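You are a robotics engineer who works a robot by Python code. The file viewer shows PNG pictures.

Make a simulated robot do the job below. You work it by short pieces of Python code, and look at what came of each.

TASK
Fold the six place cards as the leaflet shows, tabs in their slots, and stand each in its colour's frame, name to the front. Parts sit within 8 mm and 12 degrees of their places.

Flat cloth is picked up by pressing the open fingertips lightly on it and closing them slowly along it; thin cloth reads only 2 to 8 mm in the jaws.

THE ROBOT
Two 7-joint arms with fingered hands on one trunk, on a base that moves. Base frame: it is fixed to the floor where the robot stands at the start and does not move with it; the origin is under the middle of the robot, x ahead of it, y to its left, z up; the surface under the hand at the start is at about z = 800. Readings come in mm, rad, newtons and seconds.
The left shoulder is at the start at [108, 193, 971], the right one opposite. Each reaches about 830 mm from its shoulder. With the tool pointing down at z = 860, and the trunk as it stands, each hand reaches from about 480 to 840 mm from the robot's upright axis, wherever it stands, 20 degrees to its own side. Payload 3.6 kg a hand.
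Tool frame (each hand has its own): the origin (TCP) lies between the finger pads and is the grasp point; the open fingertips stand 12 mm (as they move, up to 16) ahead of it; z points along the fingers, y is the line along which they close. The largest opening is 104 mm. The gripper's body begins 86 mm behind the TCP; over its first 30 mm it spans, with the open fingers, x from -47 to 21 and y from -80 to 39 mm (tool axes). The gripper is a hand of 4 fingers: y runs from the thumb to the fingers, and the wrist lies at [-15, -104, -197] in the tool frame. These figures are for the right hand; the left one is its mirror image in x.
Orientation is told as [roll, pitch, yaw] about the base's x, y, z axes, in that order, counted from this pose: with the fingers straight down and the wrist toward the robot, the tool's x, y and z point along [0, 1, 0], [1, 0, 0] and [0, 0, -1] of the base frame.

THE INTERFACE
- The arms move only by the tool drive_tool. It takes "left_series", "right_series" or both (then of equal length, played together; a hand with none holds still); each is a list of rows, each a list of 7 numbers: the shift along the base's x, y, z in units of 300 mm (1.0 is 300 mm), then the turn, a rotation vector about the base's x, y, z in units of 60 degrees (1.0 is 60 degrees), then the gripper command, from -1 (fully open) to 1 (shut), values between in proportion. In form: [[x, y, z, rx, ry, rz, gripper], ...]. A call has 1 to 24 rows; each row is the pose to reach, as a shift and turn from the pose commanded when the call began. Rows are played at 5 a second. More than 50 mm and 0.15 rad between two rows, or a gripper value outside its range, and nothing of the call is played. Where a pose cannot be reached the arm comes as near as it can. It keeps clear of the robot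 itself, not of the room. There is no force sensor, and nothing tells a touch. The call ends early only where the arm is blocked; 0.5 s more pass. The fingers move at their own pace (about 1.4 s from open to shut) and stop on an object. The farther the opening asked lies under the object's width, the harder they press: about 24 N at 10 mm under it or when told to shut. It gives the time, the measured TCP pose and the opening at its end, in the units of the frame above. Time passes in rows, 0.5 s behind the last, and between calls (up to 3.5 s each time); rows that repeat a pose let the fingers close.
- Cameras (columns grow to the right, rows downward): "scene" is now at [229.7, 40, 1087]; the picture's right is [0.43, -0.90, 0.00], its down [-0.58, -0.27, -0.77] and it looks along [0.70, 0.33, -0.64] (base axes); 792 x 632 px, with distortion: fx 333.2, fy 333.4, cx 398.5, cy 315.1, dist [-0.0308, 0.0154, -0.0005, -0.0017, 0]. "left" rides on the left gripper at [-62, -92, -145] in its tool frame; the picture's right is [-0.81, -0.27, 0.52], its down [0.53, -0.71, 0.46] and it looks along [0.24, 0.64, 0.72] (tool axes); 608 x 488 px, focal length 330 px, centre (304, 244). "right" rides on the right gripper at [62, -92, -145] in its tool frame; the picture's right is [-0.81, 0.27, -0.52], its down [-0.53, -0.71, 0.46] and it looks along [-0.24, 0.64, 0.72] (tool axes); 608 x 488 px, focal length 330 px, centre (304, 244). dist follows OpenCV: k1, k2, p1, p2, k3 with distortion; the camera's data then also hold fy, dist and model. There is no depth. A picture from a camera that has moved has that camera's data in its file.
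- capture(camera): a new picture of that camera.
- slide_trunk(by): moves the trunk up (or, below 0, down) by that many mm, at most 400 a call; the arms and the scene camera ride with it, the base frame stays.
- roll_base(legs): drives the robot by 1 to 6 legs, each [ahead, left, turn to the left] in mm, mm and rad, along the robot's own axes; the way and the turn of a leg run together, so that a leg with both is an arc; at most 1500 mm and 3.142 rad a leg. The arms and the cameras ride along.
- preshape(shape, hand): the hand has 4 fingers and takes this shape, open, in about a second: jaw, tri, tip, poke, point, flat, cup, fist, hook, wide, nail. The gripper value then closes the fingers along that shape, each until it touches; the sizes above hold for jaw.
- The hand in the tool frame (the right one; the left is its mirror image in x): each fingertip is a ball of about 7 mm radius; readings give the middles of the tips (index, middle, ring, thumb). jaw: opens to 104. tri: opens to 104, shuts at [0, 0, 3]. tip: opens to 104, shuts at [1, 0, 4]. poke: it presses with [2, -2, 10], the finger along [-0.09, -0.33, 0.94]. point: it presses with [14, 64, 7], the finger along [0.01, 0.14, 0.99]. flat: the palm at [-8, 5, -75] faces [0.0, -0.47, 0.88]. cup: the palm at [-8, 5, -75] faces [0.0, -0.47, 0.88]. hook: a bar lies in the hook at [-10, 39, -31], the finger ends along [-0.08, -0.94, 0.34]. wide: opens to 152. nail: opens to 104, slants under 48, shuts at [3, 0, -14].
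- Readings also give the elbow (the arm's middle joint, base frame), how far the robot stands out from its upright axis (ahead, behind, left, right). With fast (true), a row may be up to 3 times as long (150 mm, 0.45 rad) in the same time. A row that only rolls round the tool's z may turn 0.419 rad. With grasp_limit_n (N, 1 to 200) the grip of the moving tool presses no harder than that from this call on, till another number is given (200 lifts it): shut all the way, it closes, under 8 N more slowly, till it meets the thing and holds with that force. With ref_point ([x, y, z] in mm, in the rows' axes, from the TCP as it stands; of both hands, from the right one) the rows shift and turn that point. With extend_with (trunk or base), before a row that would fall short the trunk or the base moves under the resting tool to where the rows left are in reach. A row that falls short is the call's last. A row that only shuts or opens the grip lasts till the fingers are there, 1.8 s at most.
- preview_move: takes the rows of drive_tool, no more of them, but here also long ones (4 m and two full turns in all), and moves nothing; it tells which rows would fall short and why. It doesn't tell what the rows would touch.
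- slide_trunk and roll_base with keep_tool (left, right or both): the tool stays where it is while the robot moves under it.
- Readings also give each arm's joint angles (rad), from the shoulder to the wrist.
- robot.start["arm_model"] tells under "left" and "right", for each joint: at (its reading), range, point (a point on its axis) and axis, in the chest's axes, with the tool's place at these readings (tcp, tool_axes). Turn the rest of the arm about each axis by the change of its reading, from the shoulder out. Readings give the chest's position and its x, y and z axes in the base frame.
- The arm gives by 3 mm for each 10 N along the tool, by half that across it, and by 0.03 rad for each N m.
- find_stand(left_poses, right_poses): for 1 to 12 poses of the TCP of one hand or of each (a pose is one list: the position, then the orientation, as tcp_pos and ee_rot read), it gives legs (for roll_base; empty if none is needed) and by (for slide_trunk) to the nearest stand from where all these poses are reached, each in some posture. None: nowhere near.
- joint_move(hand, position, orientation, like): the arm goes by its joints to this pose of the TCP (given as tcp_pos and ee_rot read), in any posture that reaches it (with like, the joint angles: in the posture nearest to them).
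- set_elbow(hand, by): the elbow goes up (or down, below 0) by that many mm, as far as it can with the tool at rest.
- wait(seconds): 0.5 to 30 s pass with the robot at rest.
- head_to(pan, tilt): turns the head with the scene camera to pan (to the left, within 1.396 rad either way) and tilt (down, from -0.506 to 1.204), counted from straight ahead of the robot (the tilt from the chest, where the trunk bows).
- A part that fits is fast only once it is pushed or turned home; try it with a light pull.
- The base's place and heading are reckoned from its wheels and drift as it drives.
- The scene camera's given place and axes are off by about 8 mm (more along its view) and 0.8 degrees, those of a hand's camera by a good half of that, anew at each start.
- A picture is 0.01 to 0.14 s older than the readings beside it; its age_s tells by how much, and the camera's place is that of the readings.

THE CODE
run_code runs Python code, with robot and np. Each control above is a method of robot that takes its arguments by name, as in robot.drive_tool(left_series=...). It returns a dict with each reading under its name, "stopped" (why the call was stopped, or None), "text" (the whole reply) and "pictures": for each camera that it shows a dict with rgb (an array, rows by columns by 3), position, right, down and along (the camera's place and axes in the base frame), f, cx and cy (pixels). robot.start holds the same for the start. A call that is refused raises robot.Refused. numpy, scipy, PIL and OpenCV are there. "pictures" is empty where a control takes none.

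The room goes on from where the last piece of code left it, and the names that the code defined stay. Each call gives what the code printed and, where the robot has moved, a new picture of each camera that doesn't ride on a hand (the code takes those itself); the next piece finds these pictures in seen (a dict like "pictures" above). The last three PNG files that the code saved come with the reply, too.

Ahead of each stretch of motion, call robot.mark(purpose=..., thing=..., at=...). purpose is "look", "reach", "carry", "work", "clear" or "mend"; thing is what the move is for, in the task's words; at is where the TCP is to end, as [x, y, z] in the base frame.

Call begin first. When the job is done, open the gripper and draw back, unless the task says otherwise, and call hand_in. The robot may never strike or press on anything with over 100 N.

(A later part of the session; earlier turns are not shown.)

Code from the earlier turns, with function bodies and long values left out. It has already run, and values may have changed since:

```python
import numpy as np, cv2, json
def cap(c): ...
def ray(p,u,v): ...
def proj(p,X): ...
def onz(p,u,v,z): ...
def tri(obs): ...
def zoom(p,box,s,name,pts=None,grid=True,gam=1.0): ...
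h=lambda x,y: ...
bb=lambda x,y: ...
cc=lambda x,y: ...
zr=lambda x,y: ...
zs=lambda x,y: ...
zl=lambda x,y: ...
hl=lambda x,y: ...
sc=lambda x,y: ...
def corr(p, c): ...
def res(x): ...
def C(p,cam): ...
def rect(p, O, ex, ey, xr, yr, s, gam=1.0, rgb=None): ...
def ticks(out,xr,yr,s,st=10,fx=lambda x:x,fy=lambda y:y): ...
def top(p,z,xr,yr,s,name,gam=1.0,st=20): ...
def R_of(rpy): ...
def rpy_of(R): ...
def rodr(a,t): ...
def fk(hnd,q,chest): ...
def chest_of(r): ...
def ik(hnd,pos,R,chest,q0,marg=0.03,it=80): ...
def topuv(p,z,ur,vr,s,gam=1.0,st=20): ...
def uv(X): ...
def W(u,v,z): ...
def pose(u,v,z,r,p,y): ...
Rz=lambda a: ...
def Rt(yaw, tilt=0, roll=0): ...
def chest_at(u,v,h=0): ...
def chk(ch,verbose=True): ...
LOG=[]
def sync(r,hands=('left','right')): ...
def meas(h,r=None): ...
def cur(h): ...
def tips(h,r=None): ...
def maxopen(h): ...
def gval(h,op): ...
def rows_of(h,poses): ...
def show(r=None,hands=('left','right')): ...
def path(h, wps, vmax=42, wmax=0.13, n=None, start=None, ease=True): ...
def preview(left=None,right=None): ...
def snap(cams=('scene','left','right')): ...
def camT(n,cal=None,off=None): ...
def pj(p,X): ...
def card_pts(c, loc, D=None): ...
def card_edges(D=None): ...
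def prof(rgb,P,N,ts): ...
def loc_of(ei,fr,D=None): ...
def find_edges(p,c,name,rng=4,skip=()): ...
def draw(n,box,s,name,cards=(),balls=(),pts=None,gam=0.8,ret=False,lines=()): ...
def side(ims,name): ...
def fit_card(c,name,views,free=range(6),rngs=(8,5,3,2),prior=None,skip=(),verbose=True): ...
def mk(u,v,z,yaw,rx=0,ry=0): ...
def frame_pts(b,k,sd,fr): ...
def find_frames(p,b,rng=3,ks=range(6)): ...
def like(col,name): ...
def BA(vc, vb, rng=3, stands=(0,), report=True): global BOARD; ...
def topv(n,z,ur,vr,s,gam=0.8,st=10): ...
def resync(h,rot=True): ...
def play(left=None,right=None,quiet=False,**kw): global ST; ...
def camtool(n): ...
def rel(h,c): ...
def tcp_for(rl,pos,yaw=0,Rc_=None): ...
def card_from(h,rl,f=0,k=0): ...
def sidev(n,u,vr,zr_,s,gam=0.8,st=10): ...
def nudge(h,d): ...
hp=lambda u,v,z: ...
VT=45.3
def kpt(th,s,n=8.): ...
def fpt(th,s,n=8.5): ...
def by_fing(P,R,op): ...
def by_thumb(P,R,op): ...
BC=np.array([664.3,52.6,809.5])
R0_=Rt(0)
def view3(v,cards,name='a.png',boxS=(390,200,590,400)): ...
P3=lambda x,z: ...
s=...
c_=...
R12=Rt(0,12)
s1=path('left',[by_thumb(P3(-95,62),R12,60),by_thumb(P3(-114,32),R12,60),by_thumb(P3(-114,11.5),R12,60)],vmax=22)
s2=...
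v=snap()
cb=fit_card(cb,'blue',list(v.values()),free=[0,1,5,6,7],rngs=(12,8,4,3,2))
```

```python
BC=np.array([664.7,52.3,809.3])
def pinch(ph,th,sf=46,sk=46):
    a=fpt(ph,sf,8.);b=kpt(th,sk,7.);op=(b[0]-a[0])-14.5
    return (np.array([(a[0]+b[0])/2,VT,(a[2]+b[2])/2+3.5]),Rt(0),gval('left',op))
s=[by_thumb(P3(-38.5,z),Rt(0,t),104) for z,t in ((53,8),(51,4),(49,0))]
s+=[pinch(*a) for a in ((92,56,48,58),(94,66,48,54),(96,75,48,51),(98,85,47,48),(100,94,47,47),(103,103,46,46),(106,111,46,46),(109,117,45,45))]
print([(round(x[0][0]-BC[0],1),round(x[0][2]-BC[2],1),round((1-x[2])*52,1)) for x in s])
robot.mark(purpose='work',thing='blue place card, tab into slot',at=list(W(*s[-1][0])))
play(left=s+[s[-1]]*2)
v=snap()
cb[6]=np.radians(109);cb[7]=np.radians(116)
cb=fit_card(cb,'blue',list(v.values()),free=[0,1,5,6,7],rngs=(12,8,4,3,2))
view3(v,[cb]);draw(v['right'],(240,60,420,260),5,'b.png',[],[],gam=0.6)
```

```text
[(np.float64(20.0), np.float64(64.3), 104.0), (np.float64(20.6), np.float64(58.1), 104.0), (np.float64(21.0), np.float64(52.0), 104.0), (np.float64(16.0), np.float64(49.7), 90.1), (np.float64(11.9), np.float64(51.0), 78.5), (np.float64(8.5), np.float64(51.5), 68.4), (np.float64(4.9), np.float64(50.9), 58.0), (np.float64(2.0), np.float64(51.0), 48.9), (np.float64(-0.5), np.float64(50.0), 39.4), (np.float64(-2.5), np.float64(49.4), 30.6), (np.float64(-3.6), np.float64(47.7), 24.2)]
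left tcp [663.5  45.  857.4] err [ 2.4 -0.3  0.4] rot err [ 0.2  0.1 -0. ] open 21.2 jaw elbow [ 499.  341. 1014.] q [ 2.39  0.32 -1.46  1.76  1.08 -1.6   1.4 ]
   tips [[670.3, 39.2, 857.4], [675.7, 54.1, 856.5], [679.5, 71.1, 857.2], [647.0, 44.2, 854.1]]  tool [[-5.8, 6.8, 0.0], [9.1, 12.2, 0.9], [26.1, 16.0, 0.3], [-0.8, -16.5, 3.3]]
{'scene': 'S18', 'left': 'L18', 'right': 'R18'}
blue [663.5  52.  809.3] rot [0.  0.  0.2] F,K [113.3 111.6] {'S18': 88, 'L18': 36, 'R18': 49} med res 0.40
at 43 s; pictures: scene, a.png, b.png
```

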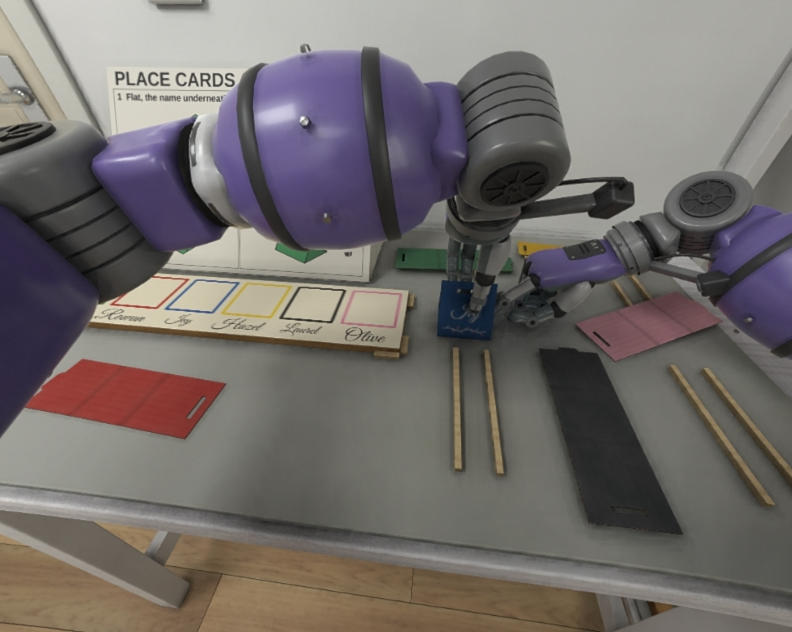

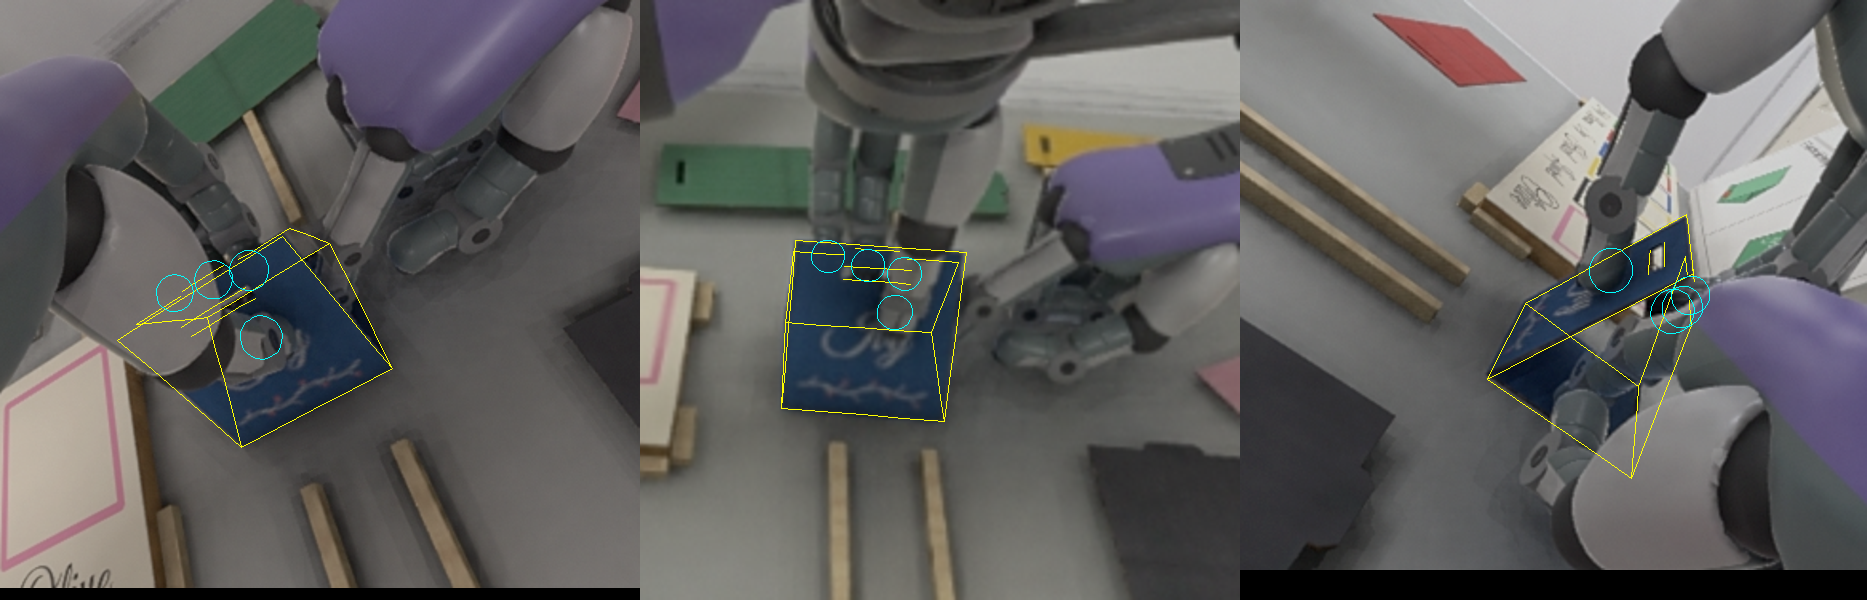

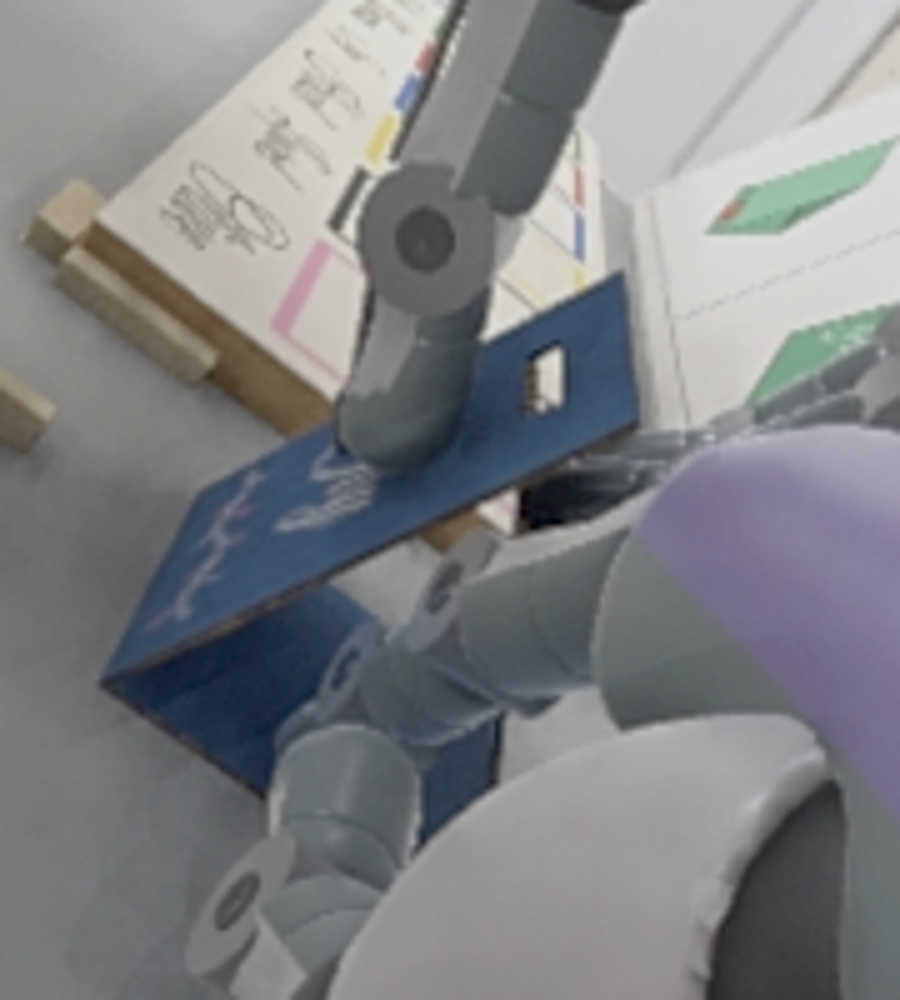

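```python
ST=robot.wait(seconds=0.5);show(hands=('left',))
v=snap()
ims=[draw(v['left'],(270,230,400,400),5.5,None,[],[],gam=0.55,ret=True),draw(v['right'],(300,100,390,240),6.5,None,[],[],gam=0.55,ret=True)]
side(ims,'a.png')
ims=[]
for k in (118,124,130):
    c_=cb.copy();c_[7]=np.radians(k);ims.append(draw(v['left'],(290,240,390,370),5.5,None,[c_],[],gam=0.55,ret=True))
side(ims,'b.png')
```

```text
left tcp [664.8  43.4 859. ] err [ 3.7 -1.9  2. ] rot err [ 0.1 -0.2 -0. ] open 8.7 jaw elbow [ 498.  338. 1013.] q [ 2.39  0.32 -1.46  1.75  1.08 -1.6   1.4 ]
   tips [[664.1, 38.1, 856.0], [666.7, 54.8, 855.4], [664.8, 71.3, 858.8], [639.6, 42.9, 856.9]]  tool [[-5.3, -0.7, 3.0], [11.4, 1.9, 3.6], [27.9, 0.0, 0.2], [-0.5, -25.2, 2.0]]
{'scene': 'S19', 'left': 'L19', 'right': 'R19'}
at 45 s; pictures: scene, a.png, b.png
```

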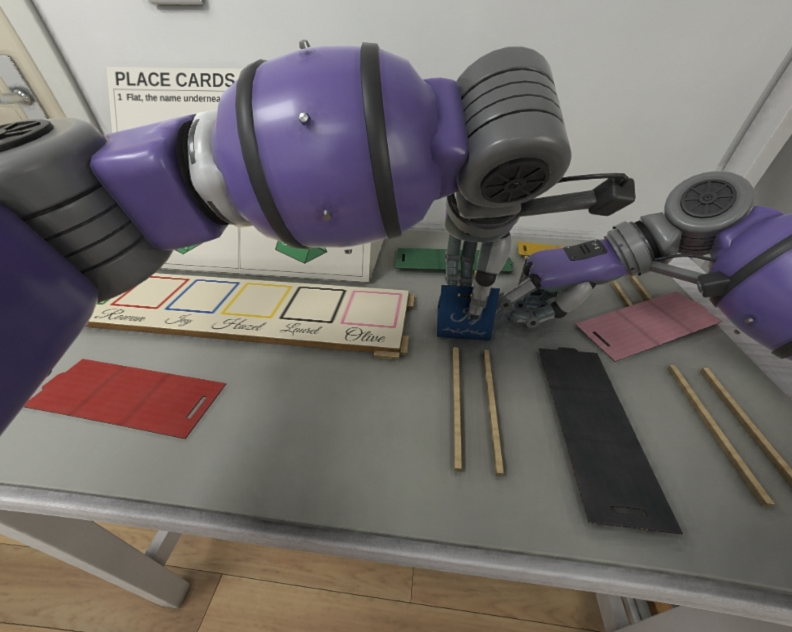

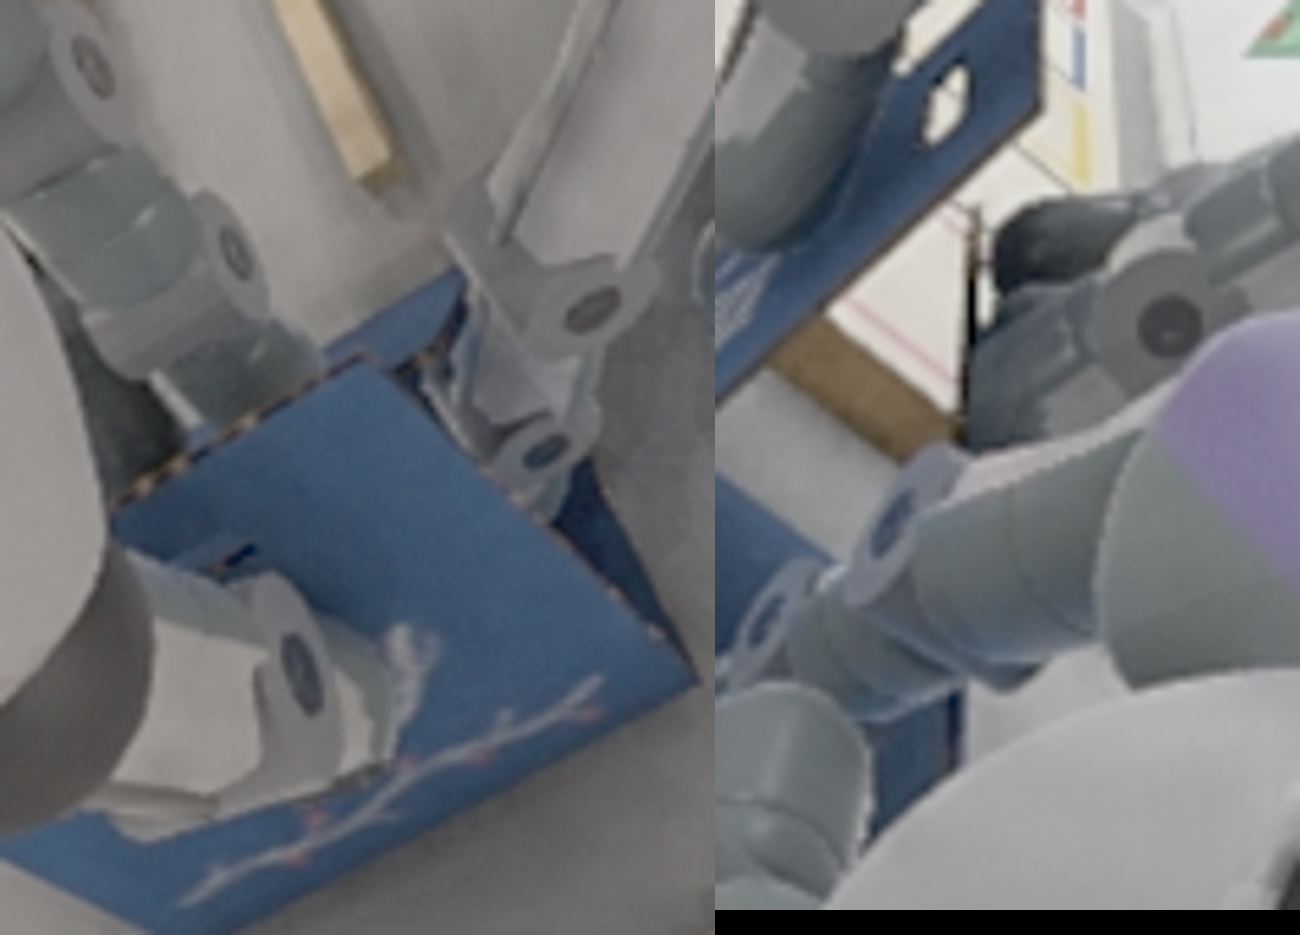

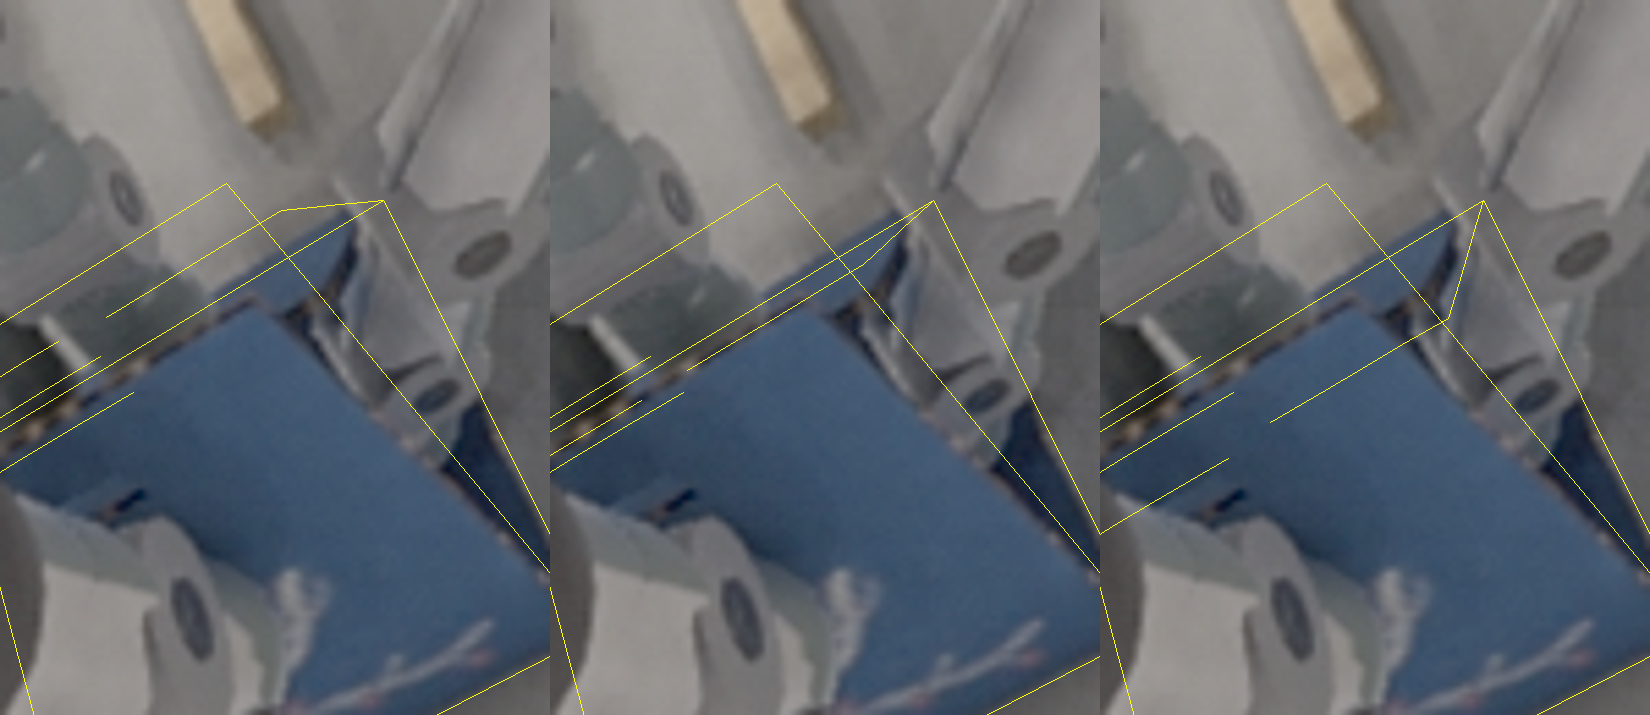

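```python
c_=cb.copy();c_[6]=np.radians(104);c_[7]=np.radians(133)
cb=fit_card(c_,'blue',list(v.values()),free=[0,1,5,6],rngs=(8,4,3,2),skip=(4,5,7,8,9))
ims=[]
for k in (128,132,136):
    c_=cb.copy();c_[7]=np.radians(k);ims.append(draw(v['right'],(280,90,400,260),5,None,[c_],tips('left'),gam=0.55,ret=True))
side(ims,'a.png')
print(LOG[-1])
```

```text
blue [663.9  52.8 809.3] rot [0.  0.  0.9] F,K [ 98.7 133. ] {'S19': 64, 'L19': 28, 'R19': 50} med res 0.55
time_s: 43.5
left_tcp_pos: [650.1, 140.2, 857.4]
left_ee_rot: [0.004, 0.001, 0.144]
left_opening: 21.2
left_shape: jaw
left_fingertips: [[-5.8, 6.8, 0.0], [9.1, 12.2, 0.9], [26.1, 16.0, 0.3], [-0.8, -16.5, 3.3]]
left_joint angles: [2.388, 0.319, -1.459, 1.758, 1.079, -1.604, 1.403]
left_elbow: [444.2, 408.9, 1013.6]
right_tcp_pos: [675.0, 67.3, 797.5]
right_ee_rot: [-0.003, -0.27, 1.718]
right_opening: 96.3
right_shape: point
right_fingertips: [[14.6, 63.6, -0.1], [-10.1, -7.0, -56.7], [-24.9, -9.8, -63.5], [17.6, 31.7, -27.3]]
right_joint angles: [1.913, 0.714, -1.018, 1.354, 2.025, -1.333, -1.047]
right_elbow: [474.2, -235.8, 897.7]
left joints allow a turn about the tool's z of: [2.618, -1.745]
trunk travel left (down, up): [-200.0, 336.0]
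robot x, y, heading: [76.0, 87.3, 0.138]
stands out: [657.0, 297.0, 320.0, 454.0]
chest position: [165.7, 101.9, 983.1]
chest axes: [[0.7645, 0.1085, -0.6354], [-0.1405, 0.9901, 0.0], [0.6291, 0.0893, 0.7721]]
head pan, tilt: [0.119, 0.691]
at 45 s; pictures: a.png
```

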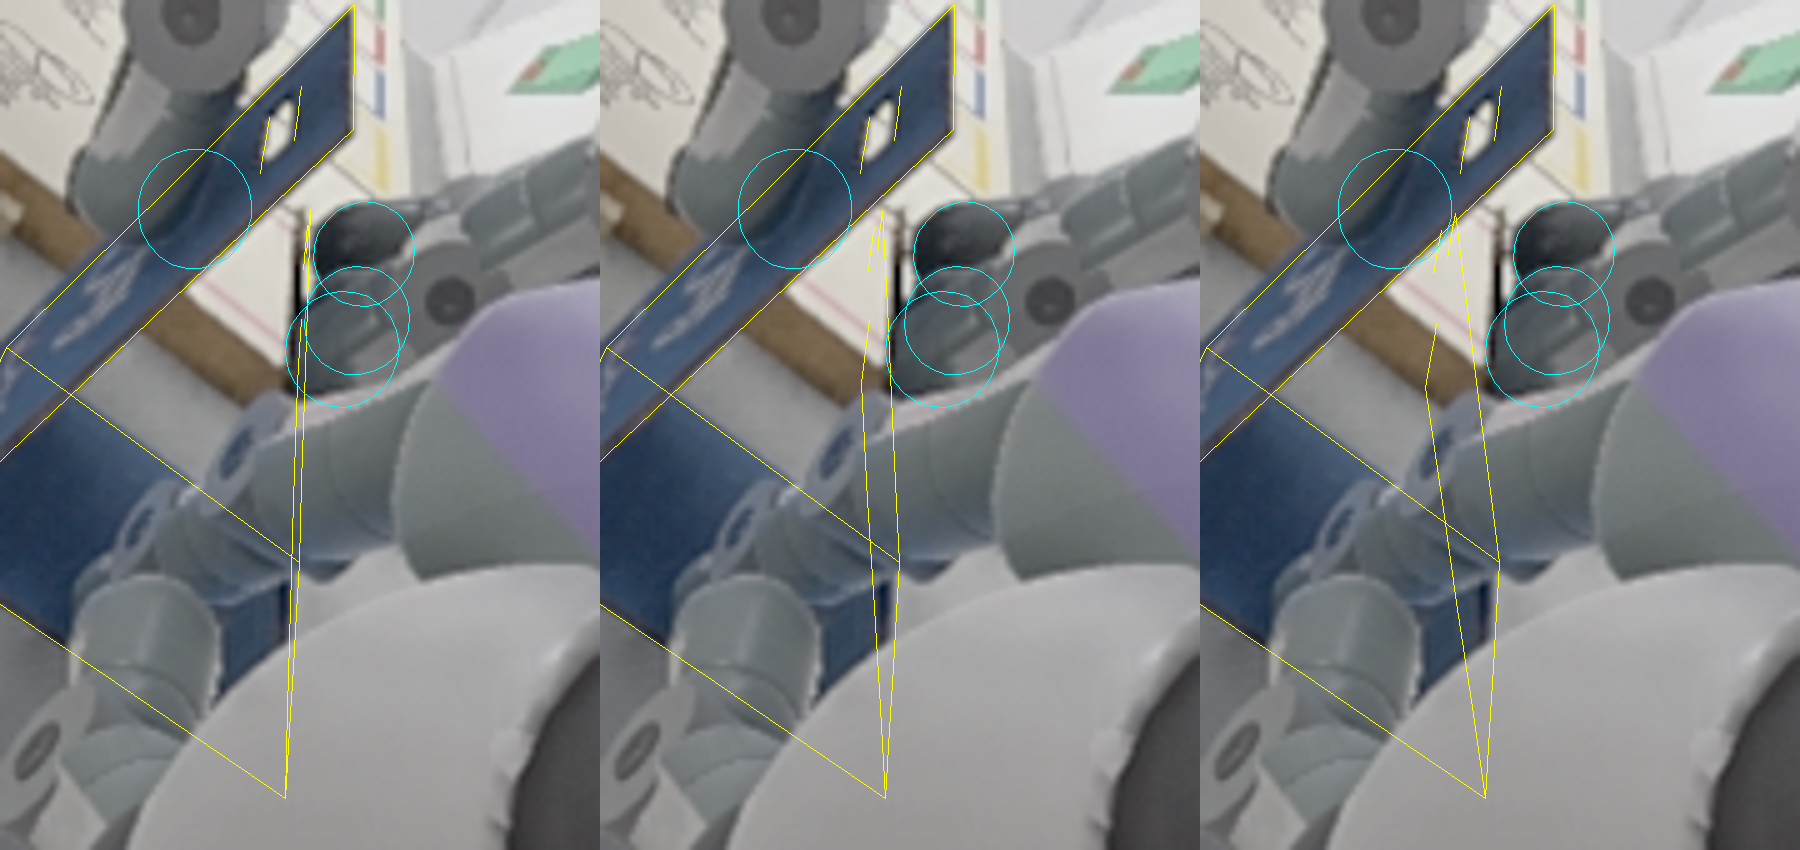

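```python
p,R=cur('left')
robot.mark(purpose='mend',thing='blue place card, tab into slot',at=list(W(*p)))
play(left=[(p,R,gval('left',31))]*3)
def fit_side(v,c,name,rngs=(8,4,3,2)):
    return fit_card(c,name,list(v.values()),free=[0,1,5,6],rngs=rngs,skip=(4,5,7,8,9))
ST=robot.wait(seconds=1.0);show(hands=('left',))
v=snap()
cb=fit_side(v,cb,'blue',rngs=(14,8,4,3,2))
def kviews(v,c,ks,name='a.png'):
    ims=[]
    for k in ks:
        c_=c.copy();c_[7]=np.radians(k);ims.append(draw(v['right'],(280,90,400,260),5,None,[c_],tips('left'),gam=0.55,ret=True))
    ims.append(draw(v['left'],(270,230,400,400),5,None,[c_],[],gam=0.55,ret=True))
    side(ims,name)
kviews(v,cb,(108,114))
```

```text
left tcp [663.   44.6 856.5] err [ 1.8 -0.7 -0.5] rot err [ 0.1  0.2 -0.1] open 31.5 jaw elbow [ 498.  338. 1012.] q [ 2.39  0.32 -1.46  1.76  1.08 -1.6   1.4 ]
   tips [[686.5, 39.1, 852.4], [686.1, 55.9, 852.2], [686.4, 71.9, 855.9], [639.7, 45.6, 853.9]]  tool [[-5.4, 23.6, 4.0], [11.4, 23.1, 4.2], [27.4, 23.4, 0.6], [1.0, -23.3, 2.7]]
left tcp [663.1  44.5 856.6] err [ 1.9 -0.8 -0.4] rot err [ 0.1  0.2 -0.1] open 29.9 jaw elbow [ 498.  338. 1012.] q [ 2.39  0.32 -1.46  1.76  1.08 -1.6   1.4 ]
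   tips [[686.6, 39.1, 852.5], [686.2, 55.9, 852.3], [686.5, 71.9, 856.0], [639.7, 45.6, 854.0]]  tool [[-5.4, 23.6, 4.0], [11.4, 23.1, 4.2], [27.4, 23.4, 0.6], [1.0, -23.3, 2.7]]
{'scene': 'S20', 'left': 'L20', 'right': 'R20'}
blue [662.2  52.7 809.3] rot [0.  0.  1.3] F,K [107.8 133. ] {'S20': 67, 'L20': 25, 'R20': 53} med res 0.73
at 48 s; pictures: scene, a.png
```

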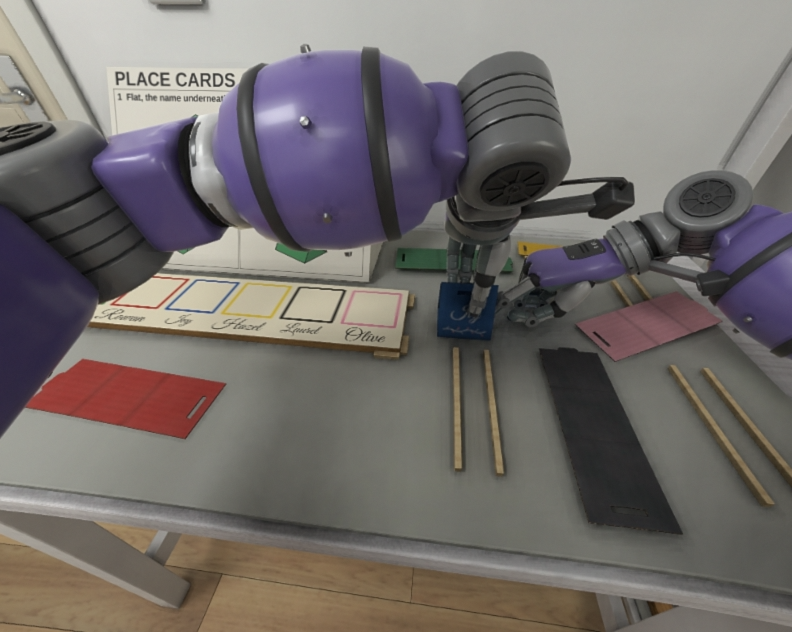

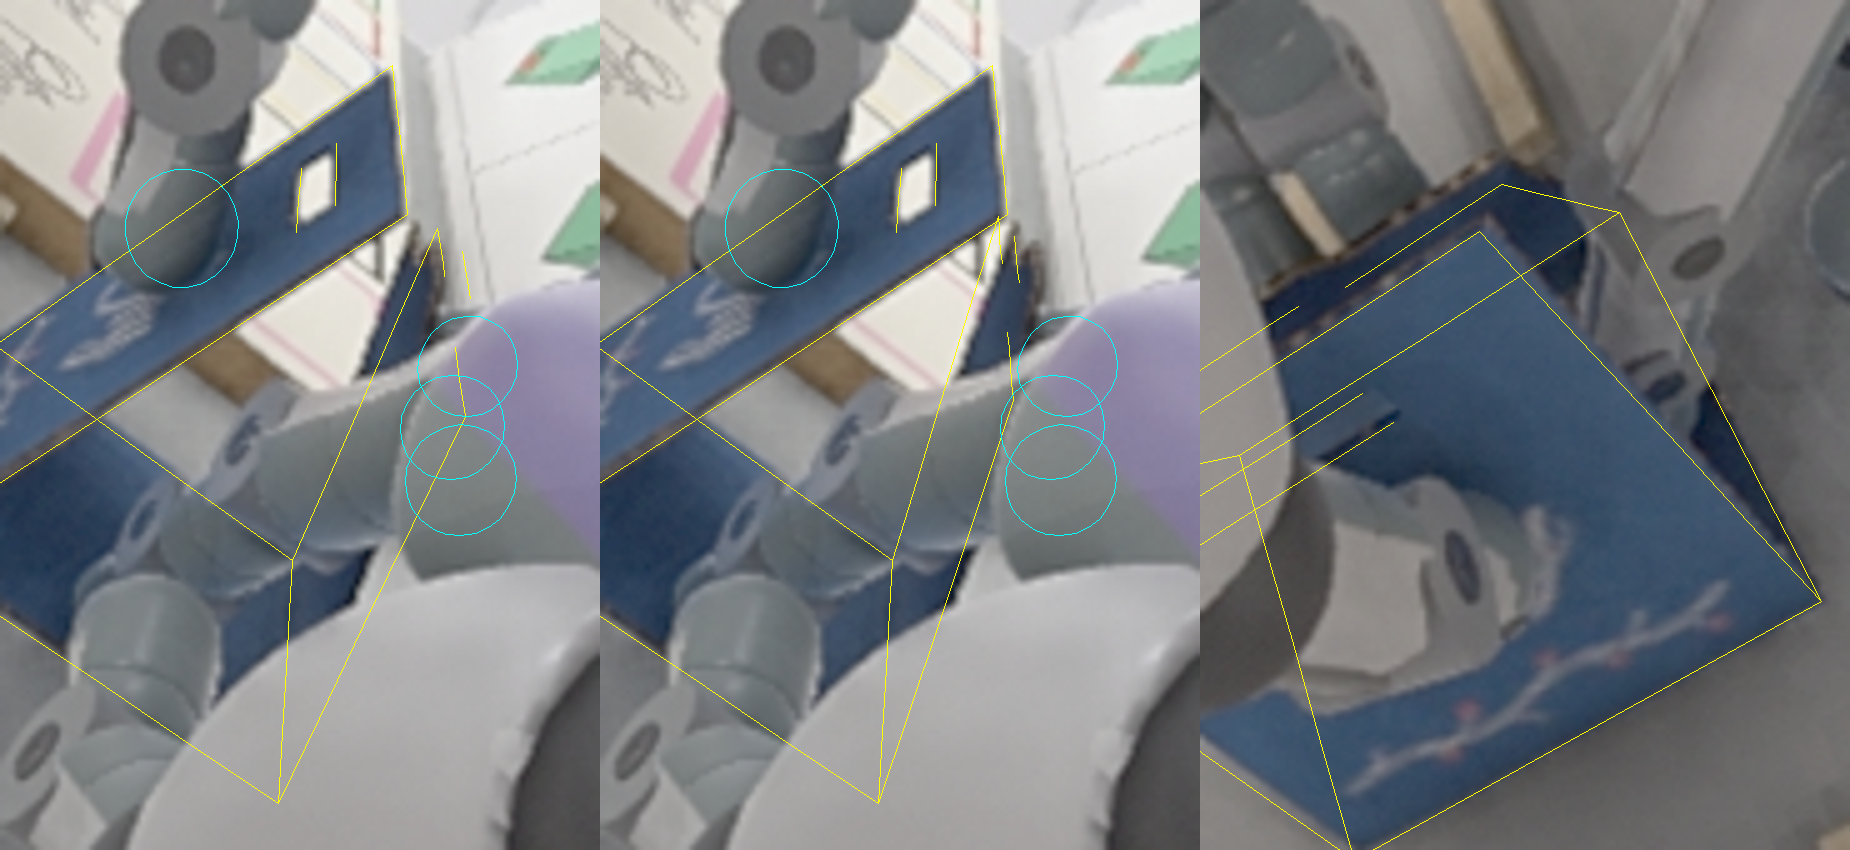

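```python
BC=np.array([664.3,52.4,809.3])
nudge('left',[1.9,-0.5,0])
g31=gval('left',31)
def wedge(th,z,D=46.7,g=None):
    t=np.radians(th);xf=30+(z*np.cos(t)+7)/np.sin(t)
    return (np.array([BC[0]+xf-D/2,VT,BC[2]+z+4]),Rt(0),g if g is not None else g31)
robot.mark(purpose='work',thing='blue place card, tab into slot',at=list(W(*wedge(120,26)[0])))
play(left=[wedge(*a) for a in ((113,40),(116,37),(118,34),(119.5,32),(120,31),(120,31))])
v=snap()
cb[6]=np.radians(112)
cb=fit_side(v,cb,'blue')
kviews(v,cb,(118,122))
```

```text
left tcp [661.   44.4 842. ] err [-0.1 -0.9 -2.3] rot err [ 0.1  0.2 -0.1] open 31.2 jaw elbow [ 497.  343. 1007.] q [ 2.38  0.33 -1.49  1.78  1.07 -1.58  1.43]
   tips [[682.4, 37.7, 839.0], [681.6, 55.1, 840.0], [679.2, 72.6, 842.2], [639.0, 44.3, 840.4]]  tool [[-6.7, 21.4, 2.9], [10.7, 20.6, 1.9], [28.2, 18.1, -0.2], [-0.2, -22.0, 1.7]]
{'scene': 'S21', 'left': 'L21', 'right': 'R21'}
blue [661.4  52.8 809.3] rot [0.  0.  1.3] F,K [113.7 133. ] {'S21': 65, 'L21': 14, 'R21': 51} med res 0.58
at 50 s; pictures: scene, a.png
```

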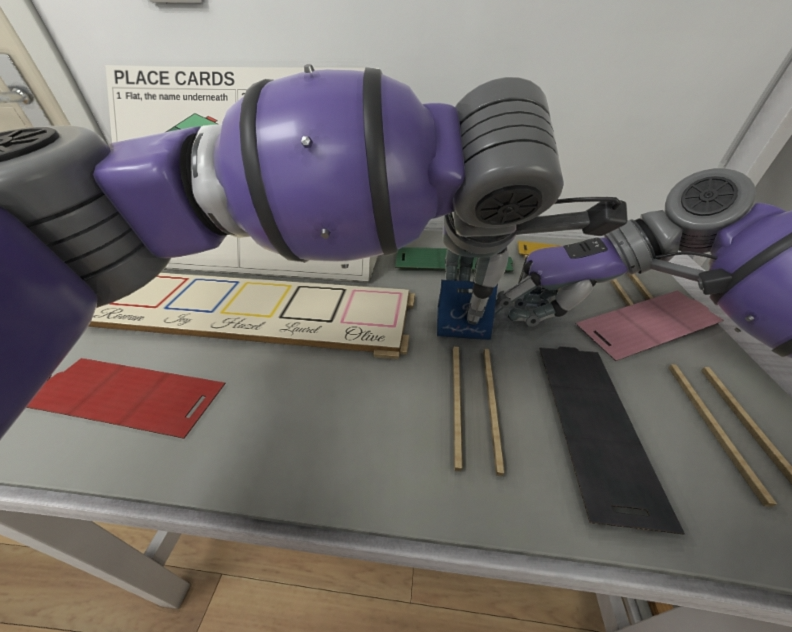

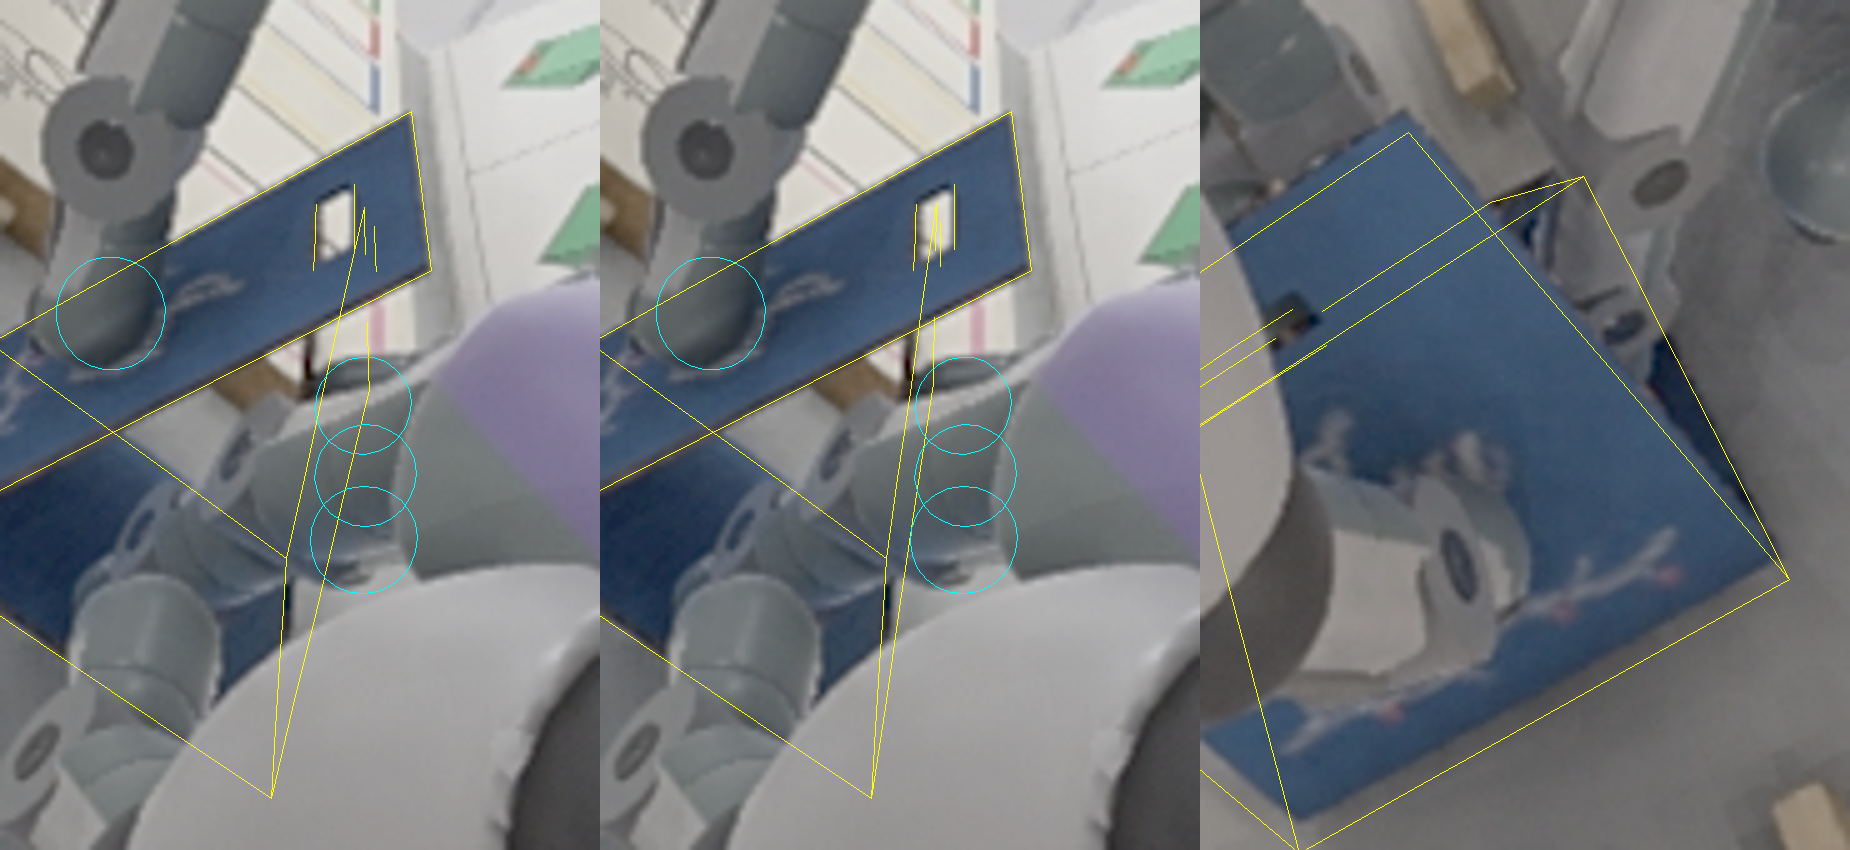

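```python
p,R=cur('left')
play(left=[(p+[1.5,0,0],R,g31),(p+[3,0,0],R,g31),(p+[3,0,0],R,g31)])
v=snap()
cb[6]=np.radians(117)
cb=fit_side(v,cb,'blue')
kviews(v,cb,(120,124))
```

```text
left tcp [662.1  45.7 842.4] err [-2.   0.4 -1.9] rot err [ 0.1  0.2 -0.1] open 31.7 jaw elbow [ 497.  341. 1010.] q [ 2.38  0.33 -1.49  1.77  1.07 -1.58  1.42]
   tips [[682.6, 39.5, 838.1], [684.2, 57.3, 839.1], [679.0, 72.5, 841.9], [638.1, 45.3, 839.3]]  tool [[-6.2, 20.5, 4.2], [11.6, 22.1, 3.2], [26.8, 16.8, 0.5], [-0.4, -24.0, 3.2]]
{'scene': 'S22', 'left': 'L22', 'right': 'R22'}
blue [661.7  53.1 809.3] rot [0.  0.  1.6] F,K [114.7 133. ] {'S22': 64, 'L22': 24, 'R22': 47} med res 0.38
at 51 s; pictures: scene, a.png
```

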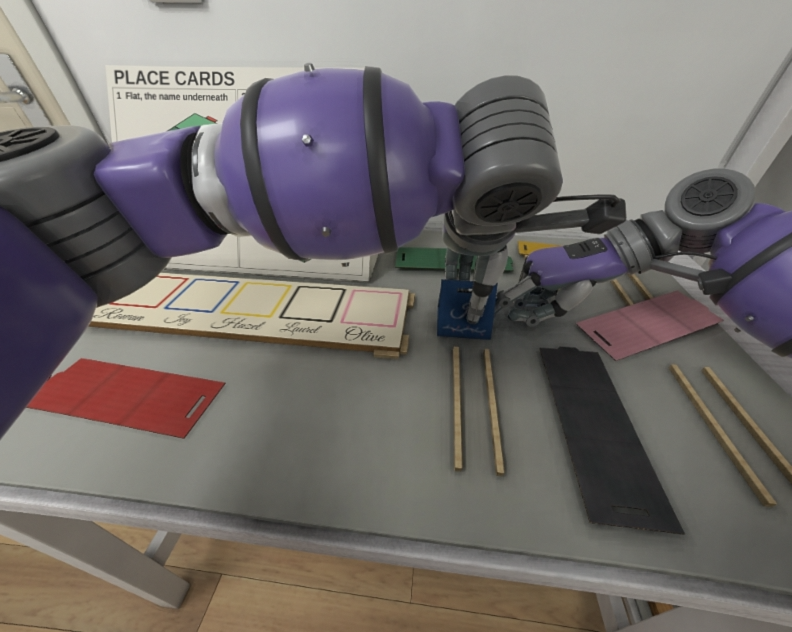

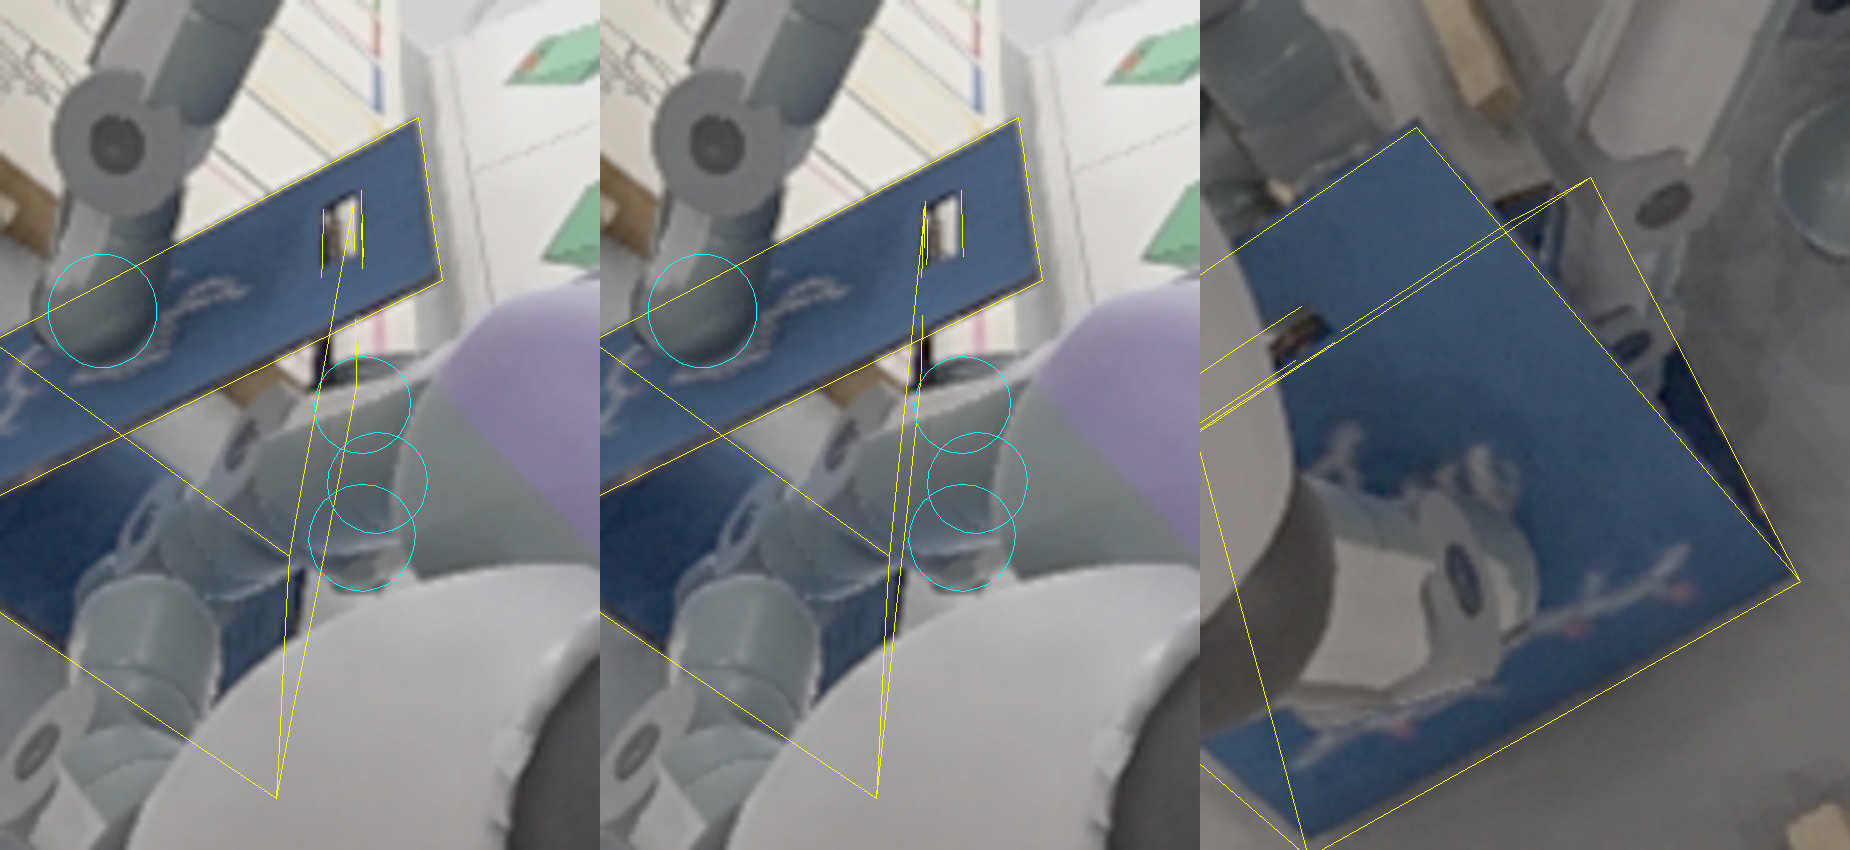

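```python
p,R=cur('left')
play(left=[(p+[1.5,0,-1],R,g31),(p+[3,0,-2],R,g31),(p+[3,0,-2],R,g31)])
v=snap()
cb[6]=np.radians(119)
cb=fit_side(v,cb,'blue')
def closeup(v,name='b.png'):
    side([draw(v['right'],(310,95,390,185),8,None,[],[],gam=0.55,ret=True),draw(v['left'],(255,230,355,330),7.2,None,[],[],gam=0.55,ret=True),draw(v['scene'],(430,270,510,350),6,None,[],[],gam=0.55,ret=True)],name)
closeup(v,'a.png')
```

```text
left tcp [666.3  45.  842.1] err [-0.9 -0.3 -0.2] rot err [ 0.1  0.2 -0.1] open 30.6 jaw elbow [ 498.  339. 1006.] q [ 2.38  0.32 -1.49  1.75  1.07 -1.57  1.41]
   tips [[686.3, 38.6, 838.7], [686.8, 56.1, 837.3], [682.2, 72.0, 842.2], [641.2, 45.2, 838.9]]  tool [[-6.3, 20.1, 3.3], [11.1, 20.5, 4.7], [27.0, 15.9, -0.1], [0.2, -25.0, 3.3]]
{'scene': 'S23', 'left': 'L23', 'right': 'R23'}
blue [662.4  52.6 809.3] rot [0.  0.  1.3] F,K [118. 133.] {'S23': 64, 'L23': 27, 'R23': 48} med res 0.66
at 52 s; pictures: scene, a.png
```

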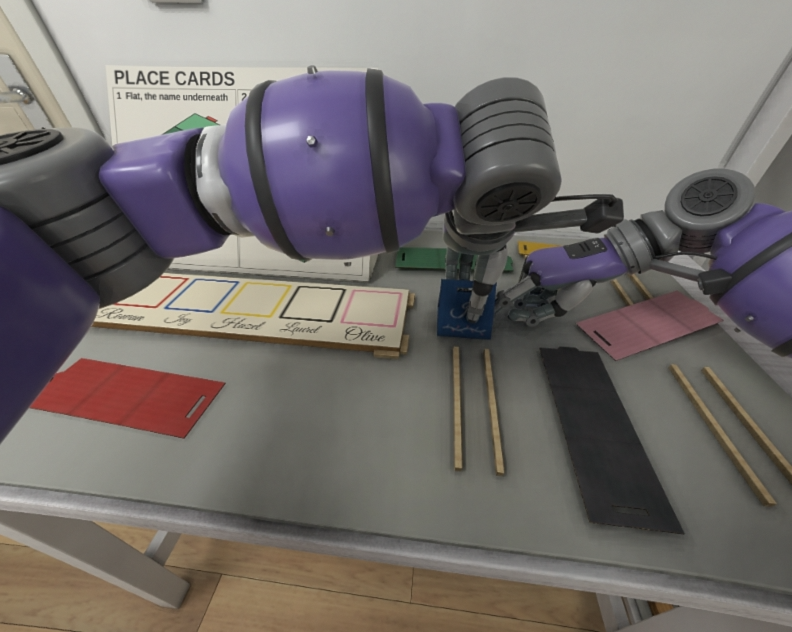

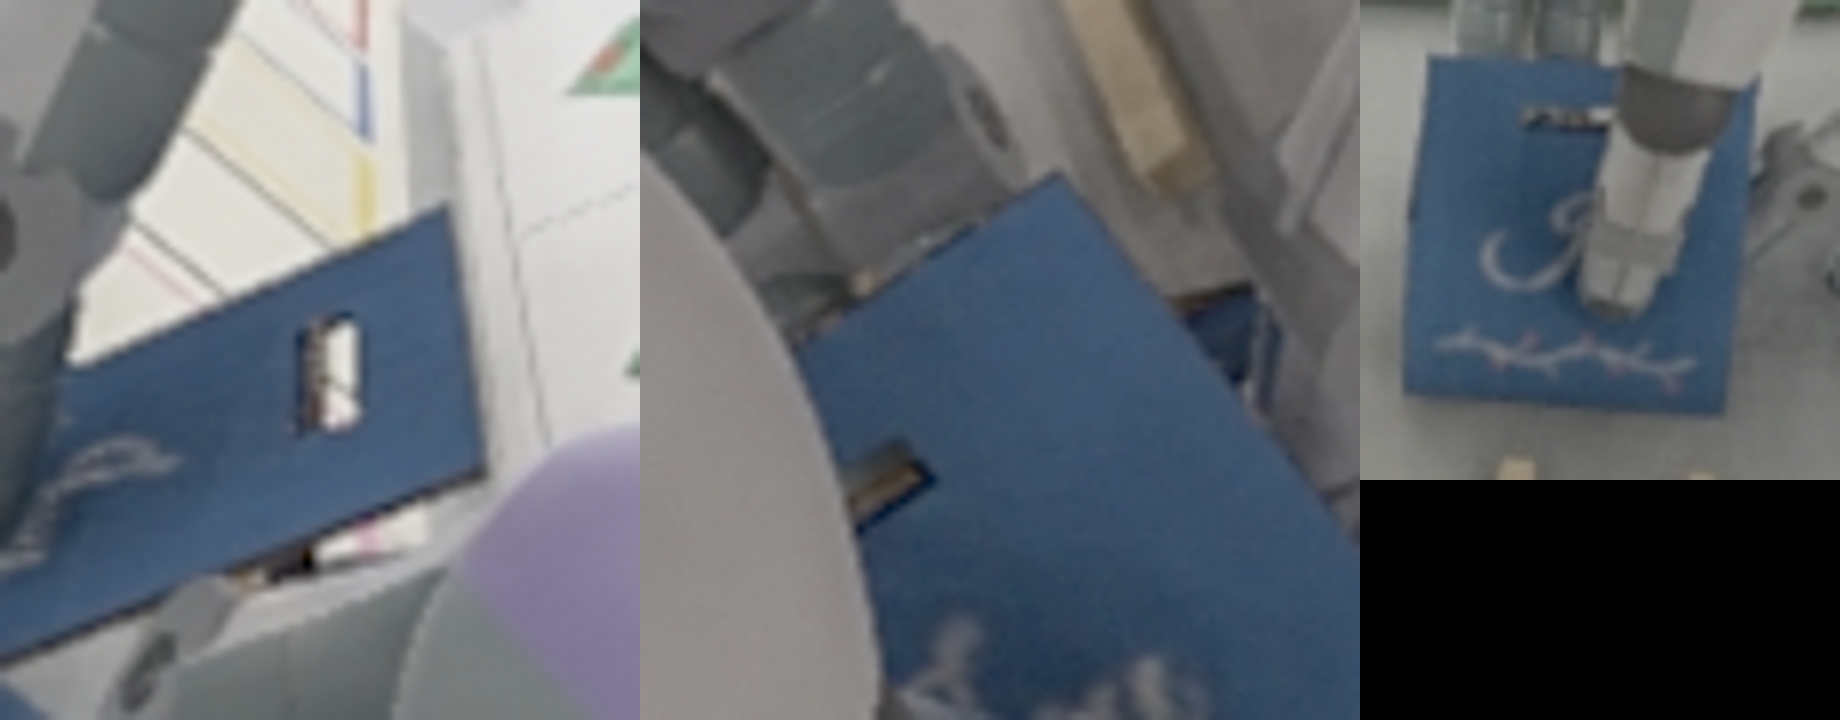

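```python
p,R=cur('left')
p2=p+[2.5,0,-1.5]
play(left=[(p+[1.5,0,-1],R,g31),(p2,R,g31),(p2,R,g31)]+[(p2,R,gval('left',12))]*4,grasp_limit_n=6)
ST=robot.wait(seconds=0.5);show()
v=snap()
cb[6]=np.radians(121)
cb=fit_side(v,cb,'blue')
closeup(v,'a.png')
```

```text
left tcp [669.8  44.6 840.7] err [ 0.2 -0.7 -0.1] rot err [ 0.1  0.2 -0.1] open 24.9 jaw elbow [ 499.  338. 1007.] q [ 2.38  0.32 -1.49  1.74  1.06 -1.57  1.4 ]
   tips [[685.1, 38.2, 836.0], [685.8, 55.5, 837.4], [683.3, 72.4, 839.3], [644.4, 45.1, 837.1]]  tool [[-6.3, 15.3, 4.6], [11.0, 16.0, 3.3], [27.9, 13.4, 1.4], [0.5, -25.4, 3.7]]
left tcp [669.9  44.5 840.7] err [ 0.3 -0.8 -0.1] rot err [ 0.   0.2 -0.1] open 24.9 jaw elbow [ 499.  338. 1007.] q [ 2.38  0.32 -1.49  1.74  1.06 -1.57  1.4 ]
   tips [[685.2, 38.2, 836.1], [685.9, 55.5, 837.4], [683.4, 72.4, 839.3], [644.5, 45.1, 837.1]]  tool [[-6.3, 15.3, 4.6], [11.0, 16.0, 3.3], [27.9, 13.4, 1.4], [0.5, -25.4, 3.7]]
right tcp [678.  -31.7 798. ] err [-1.2  1.1  2. ] rot err [0.4 0.  0. ] open 95.7 point elbow [ 435. -303.  899.] q [ 1.92  0.71 -1.02  1.36  2.02 -1.34 -1.04]
   tips [[664.7, 28.0, 814.7], [688.1, -53.5, 850.8], [702.9, -58.0, 856.6], [660.4, -8.4, 832.7]]  tool [[13.3, 62.0, -0.3], [-10.1, -7.0, -56.7], [-24.9, -9.8, -63.5], [17.6, 31.7, -27.3]]
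{'scene': 'S24', 'left': 'L24', 'right': 'R24'}
blue [662.   52.6 809.3] rot [0.  0.  1.5] F,K [119.5 133. ] {'S24': 67, 'L24': 18, 'R24': 43} med res 0.56
at 55 s; pictures: scene, a.png
```

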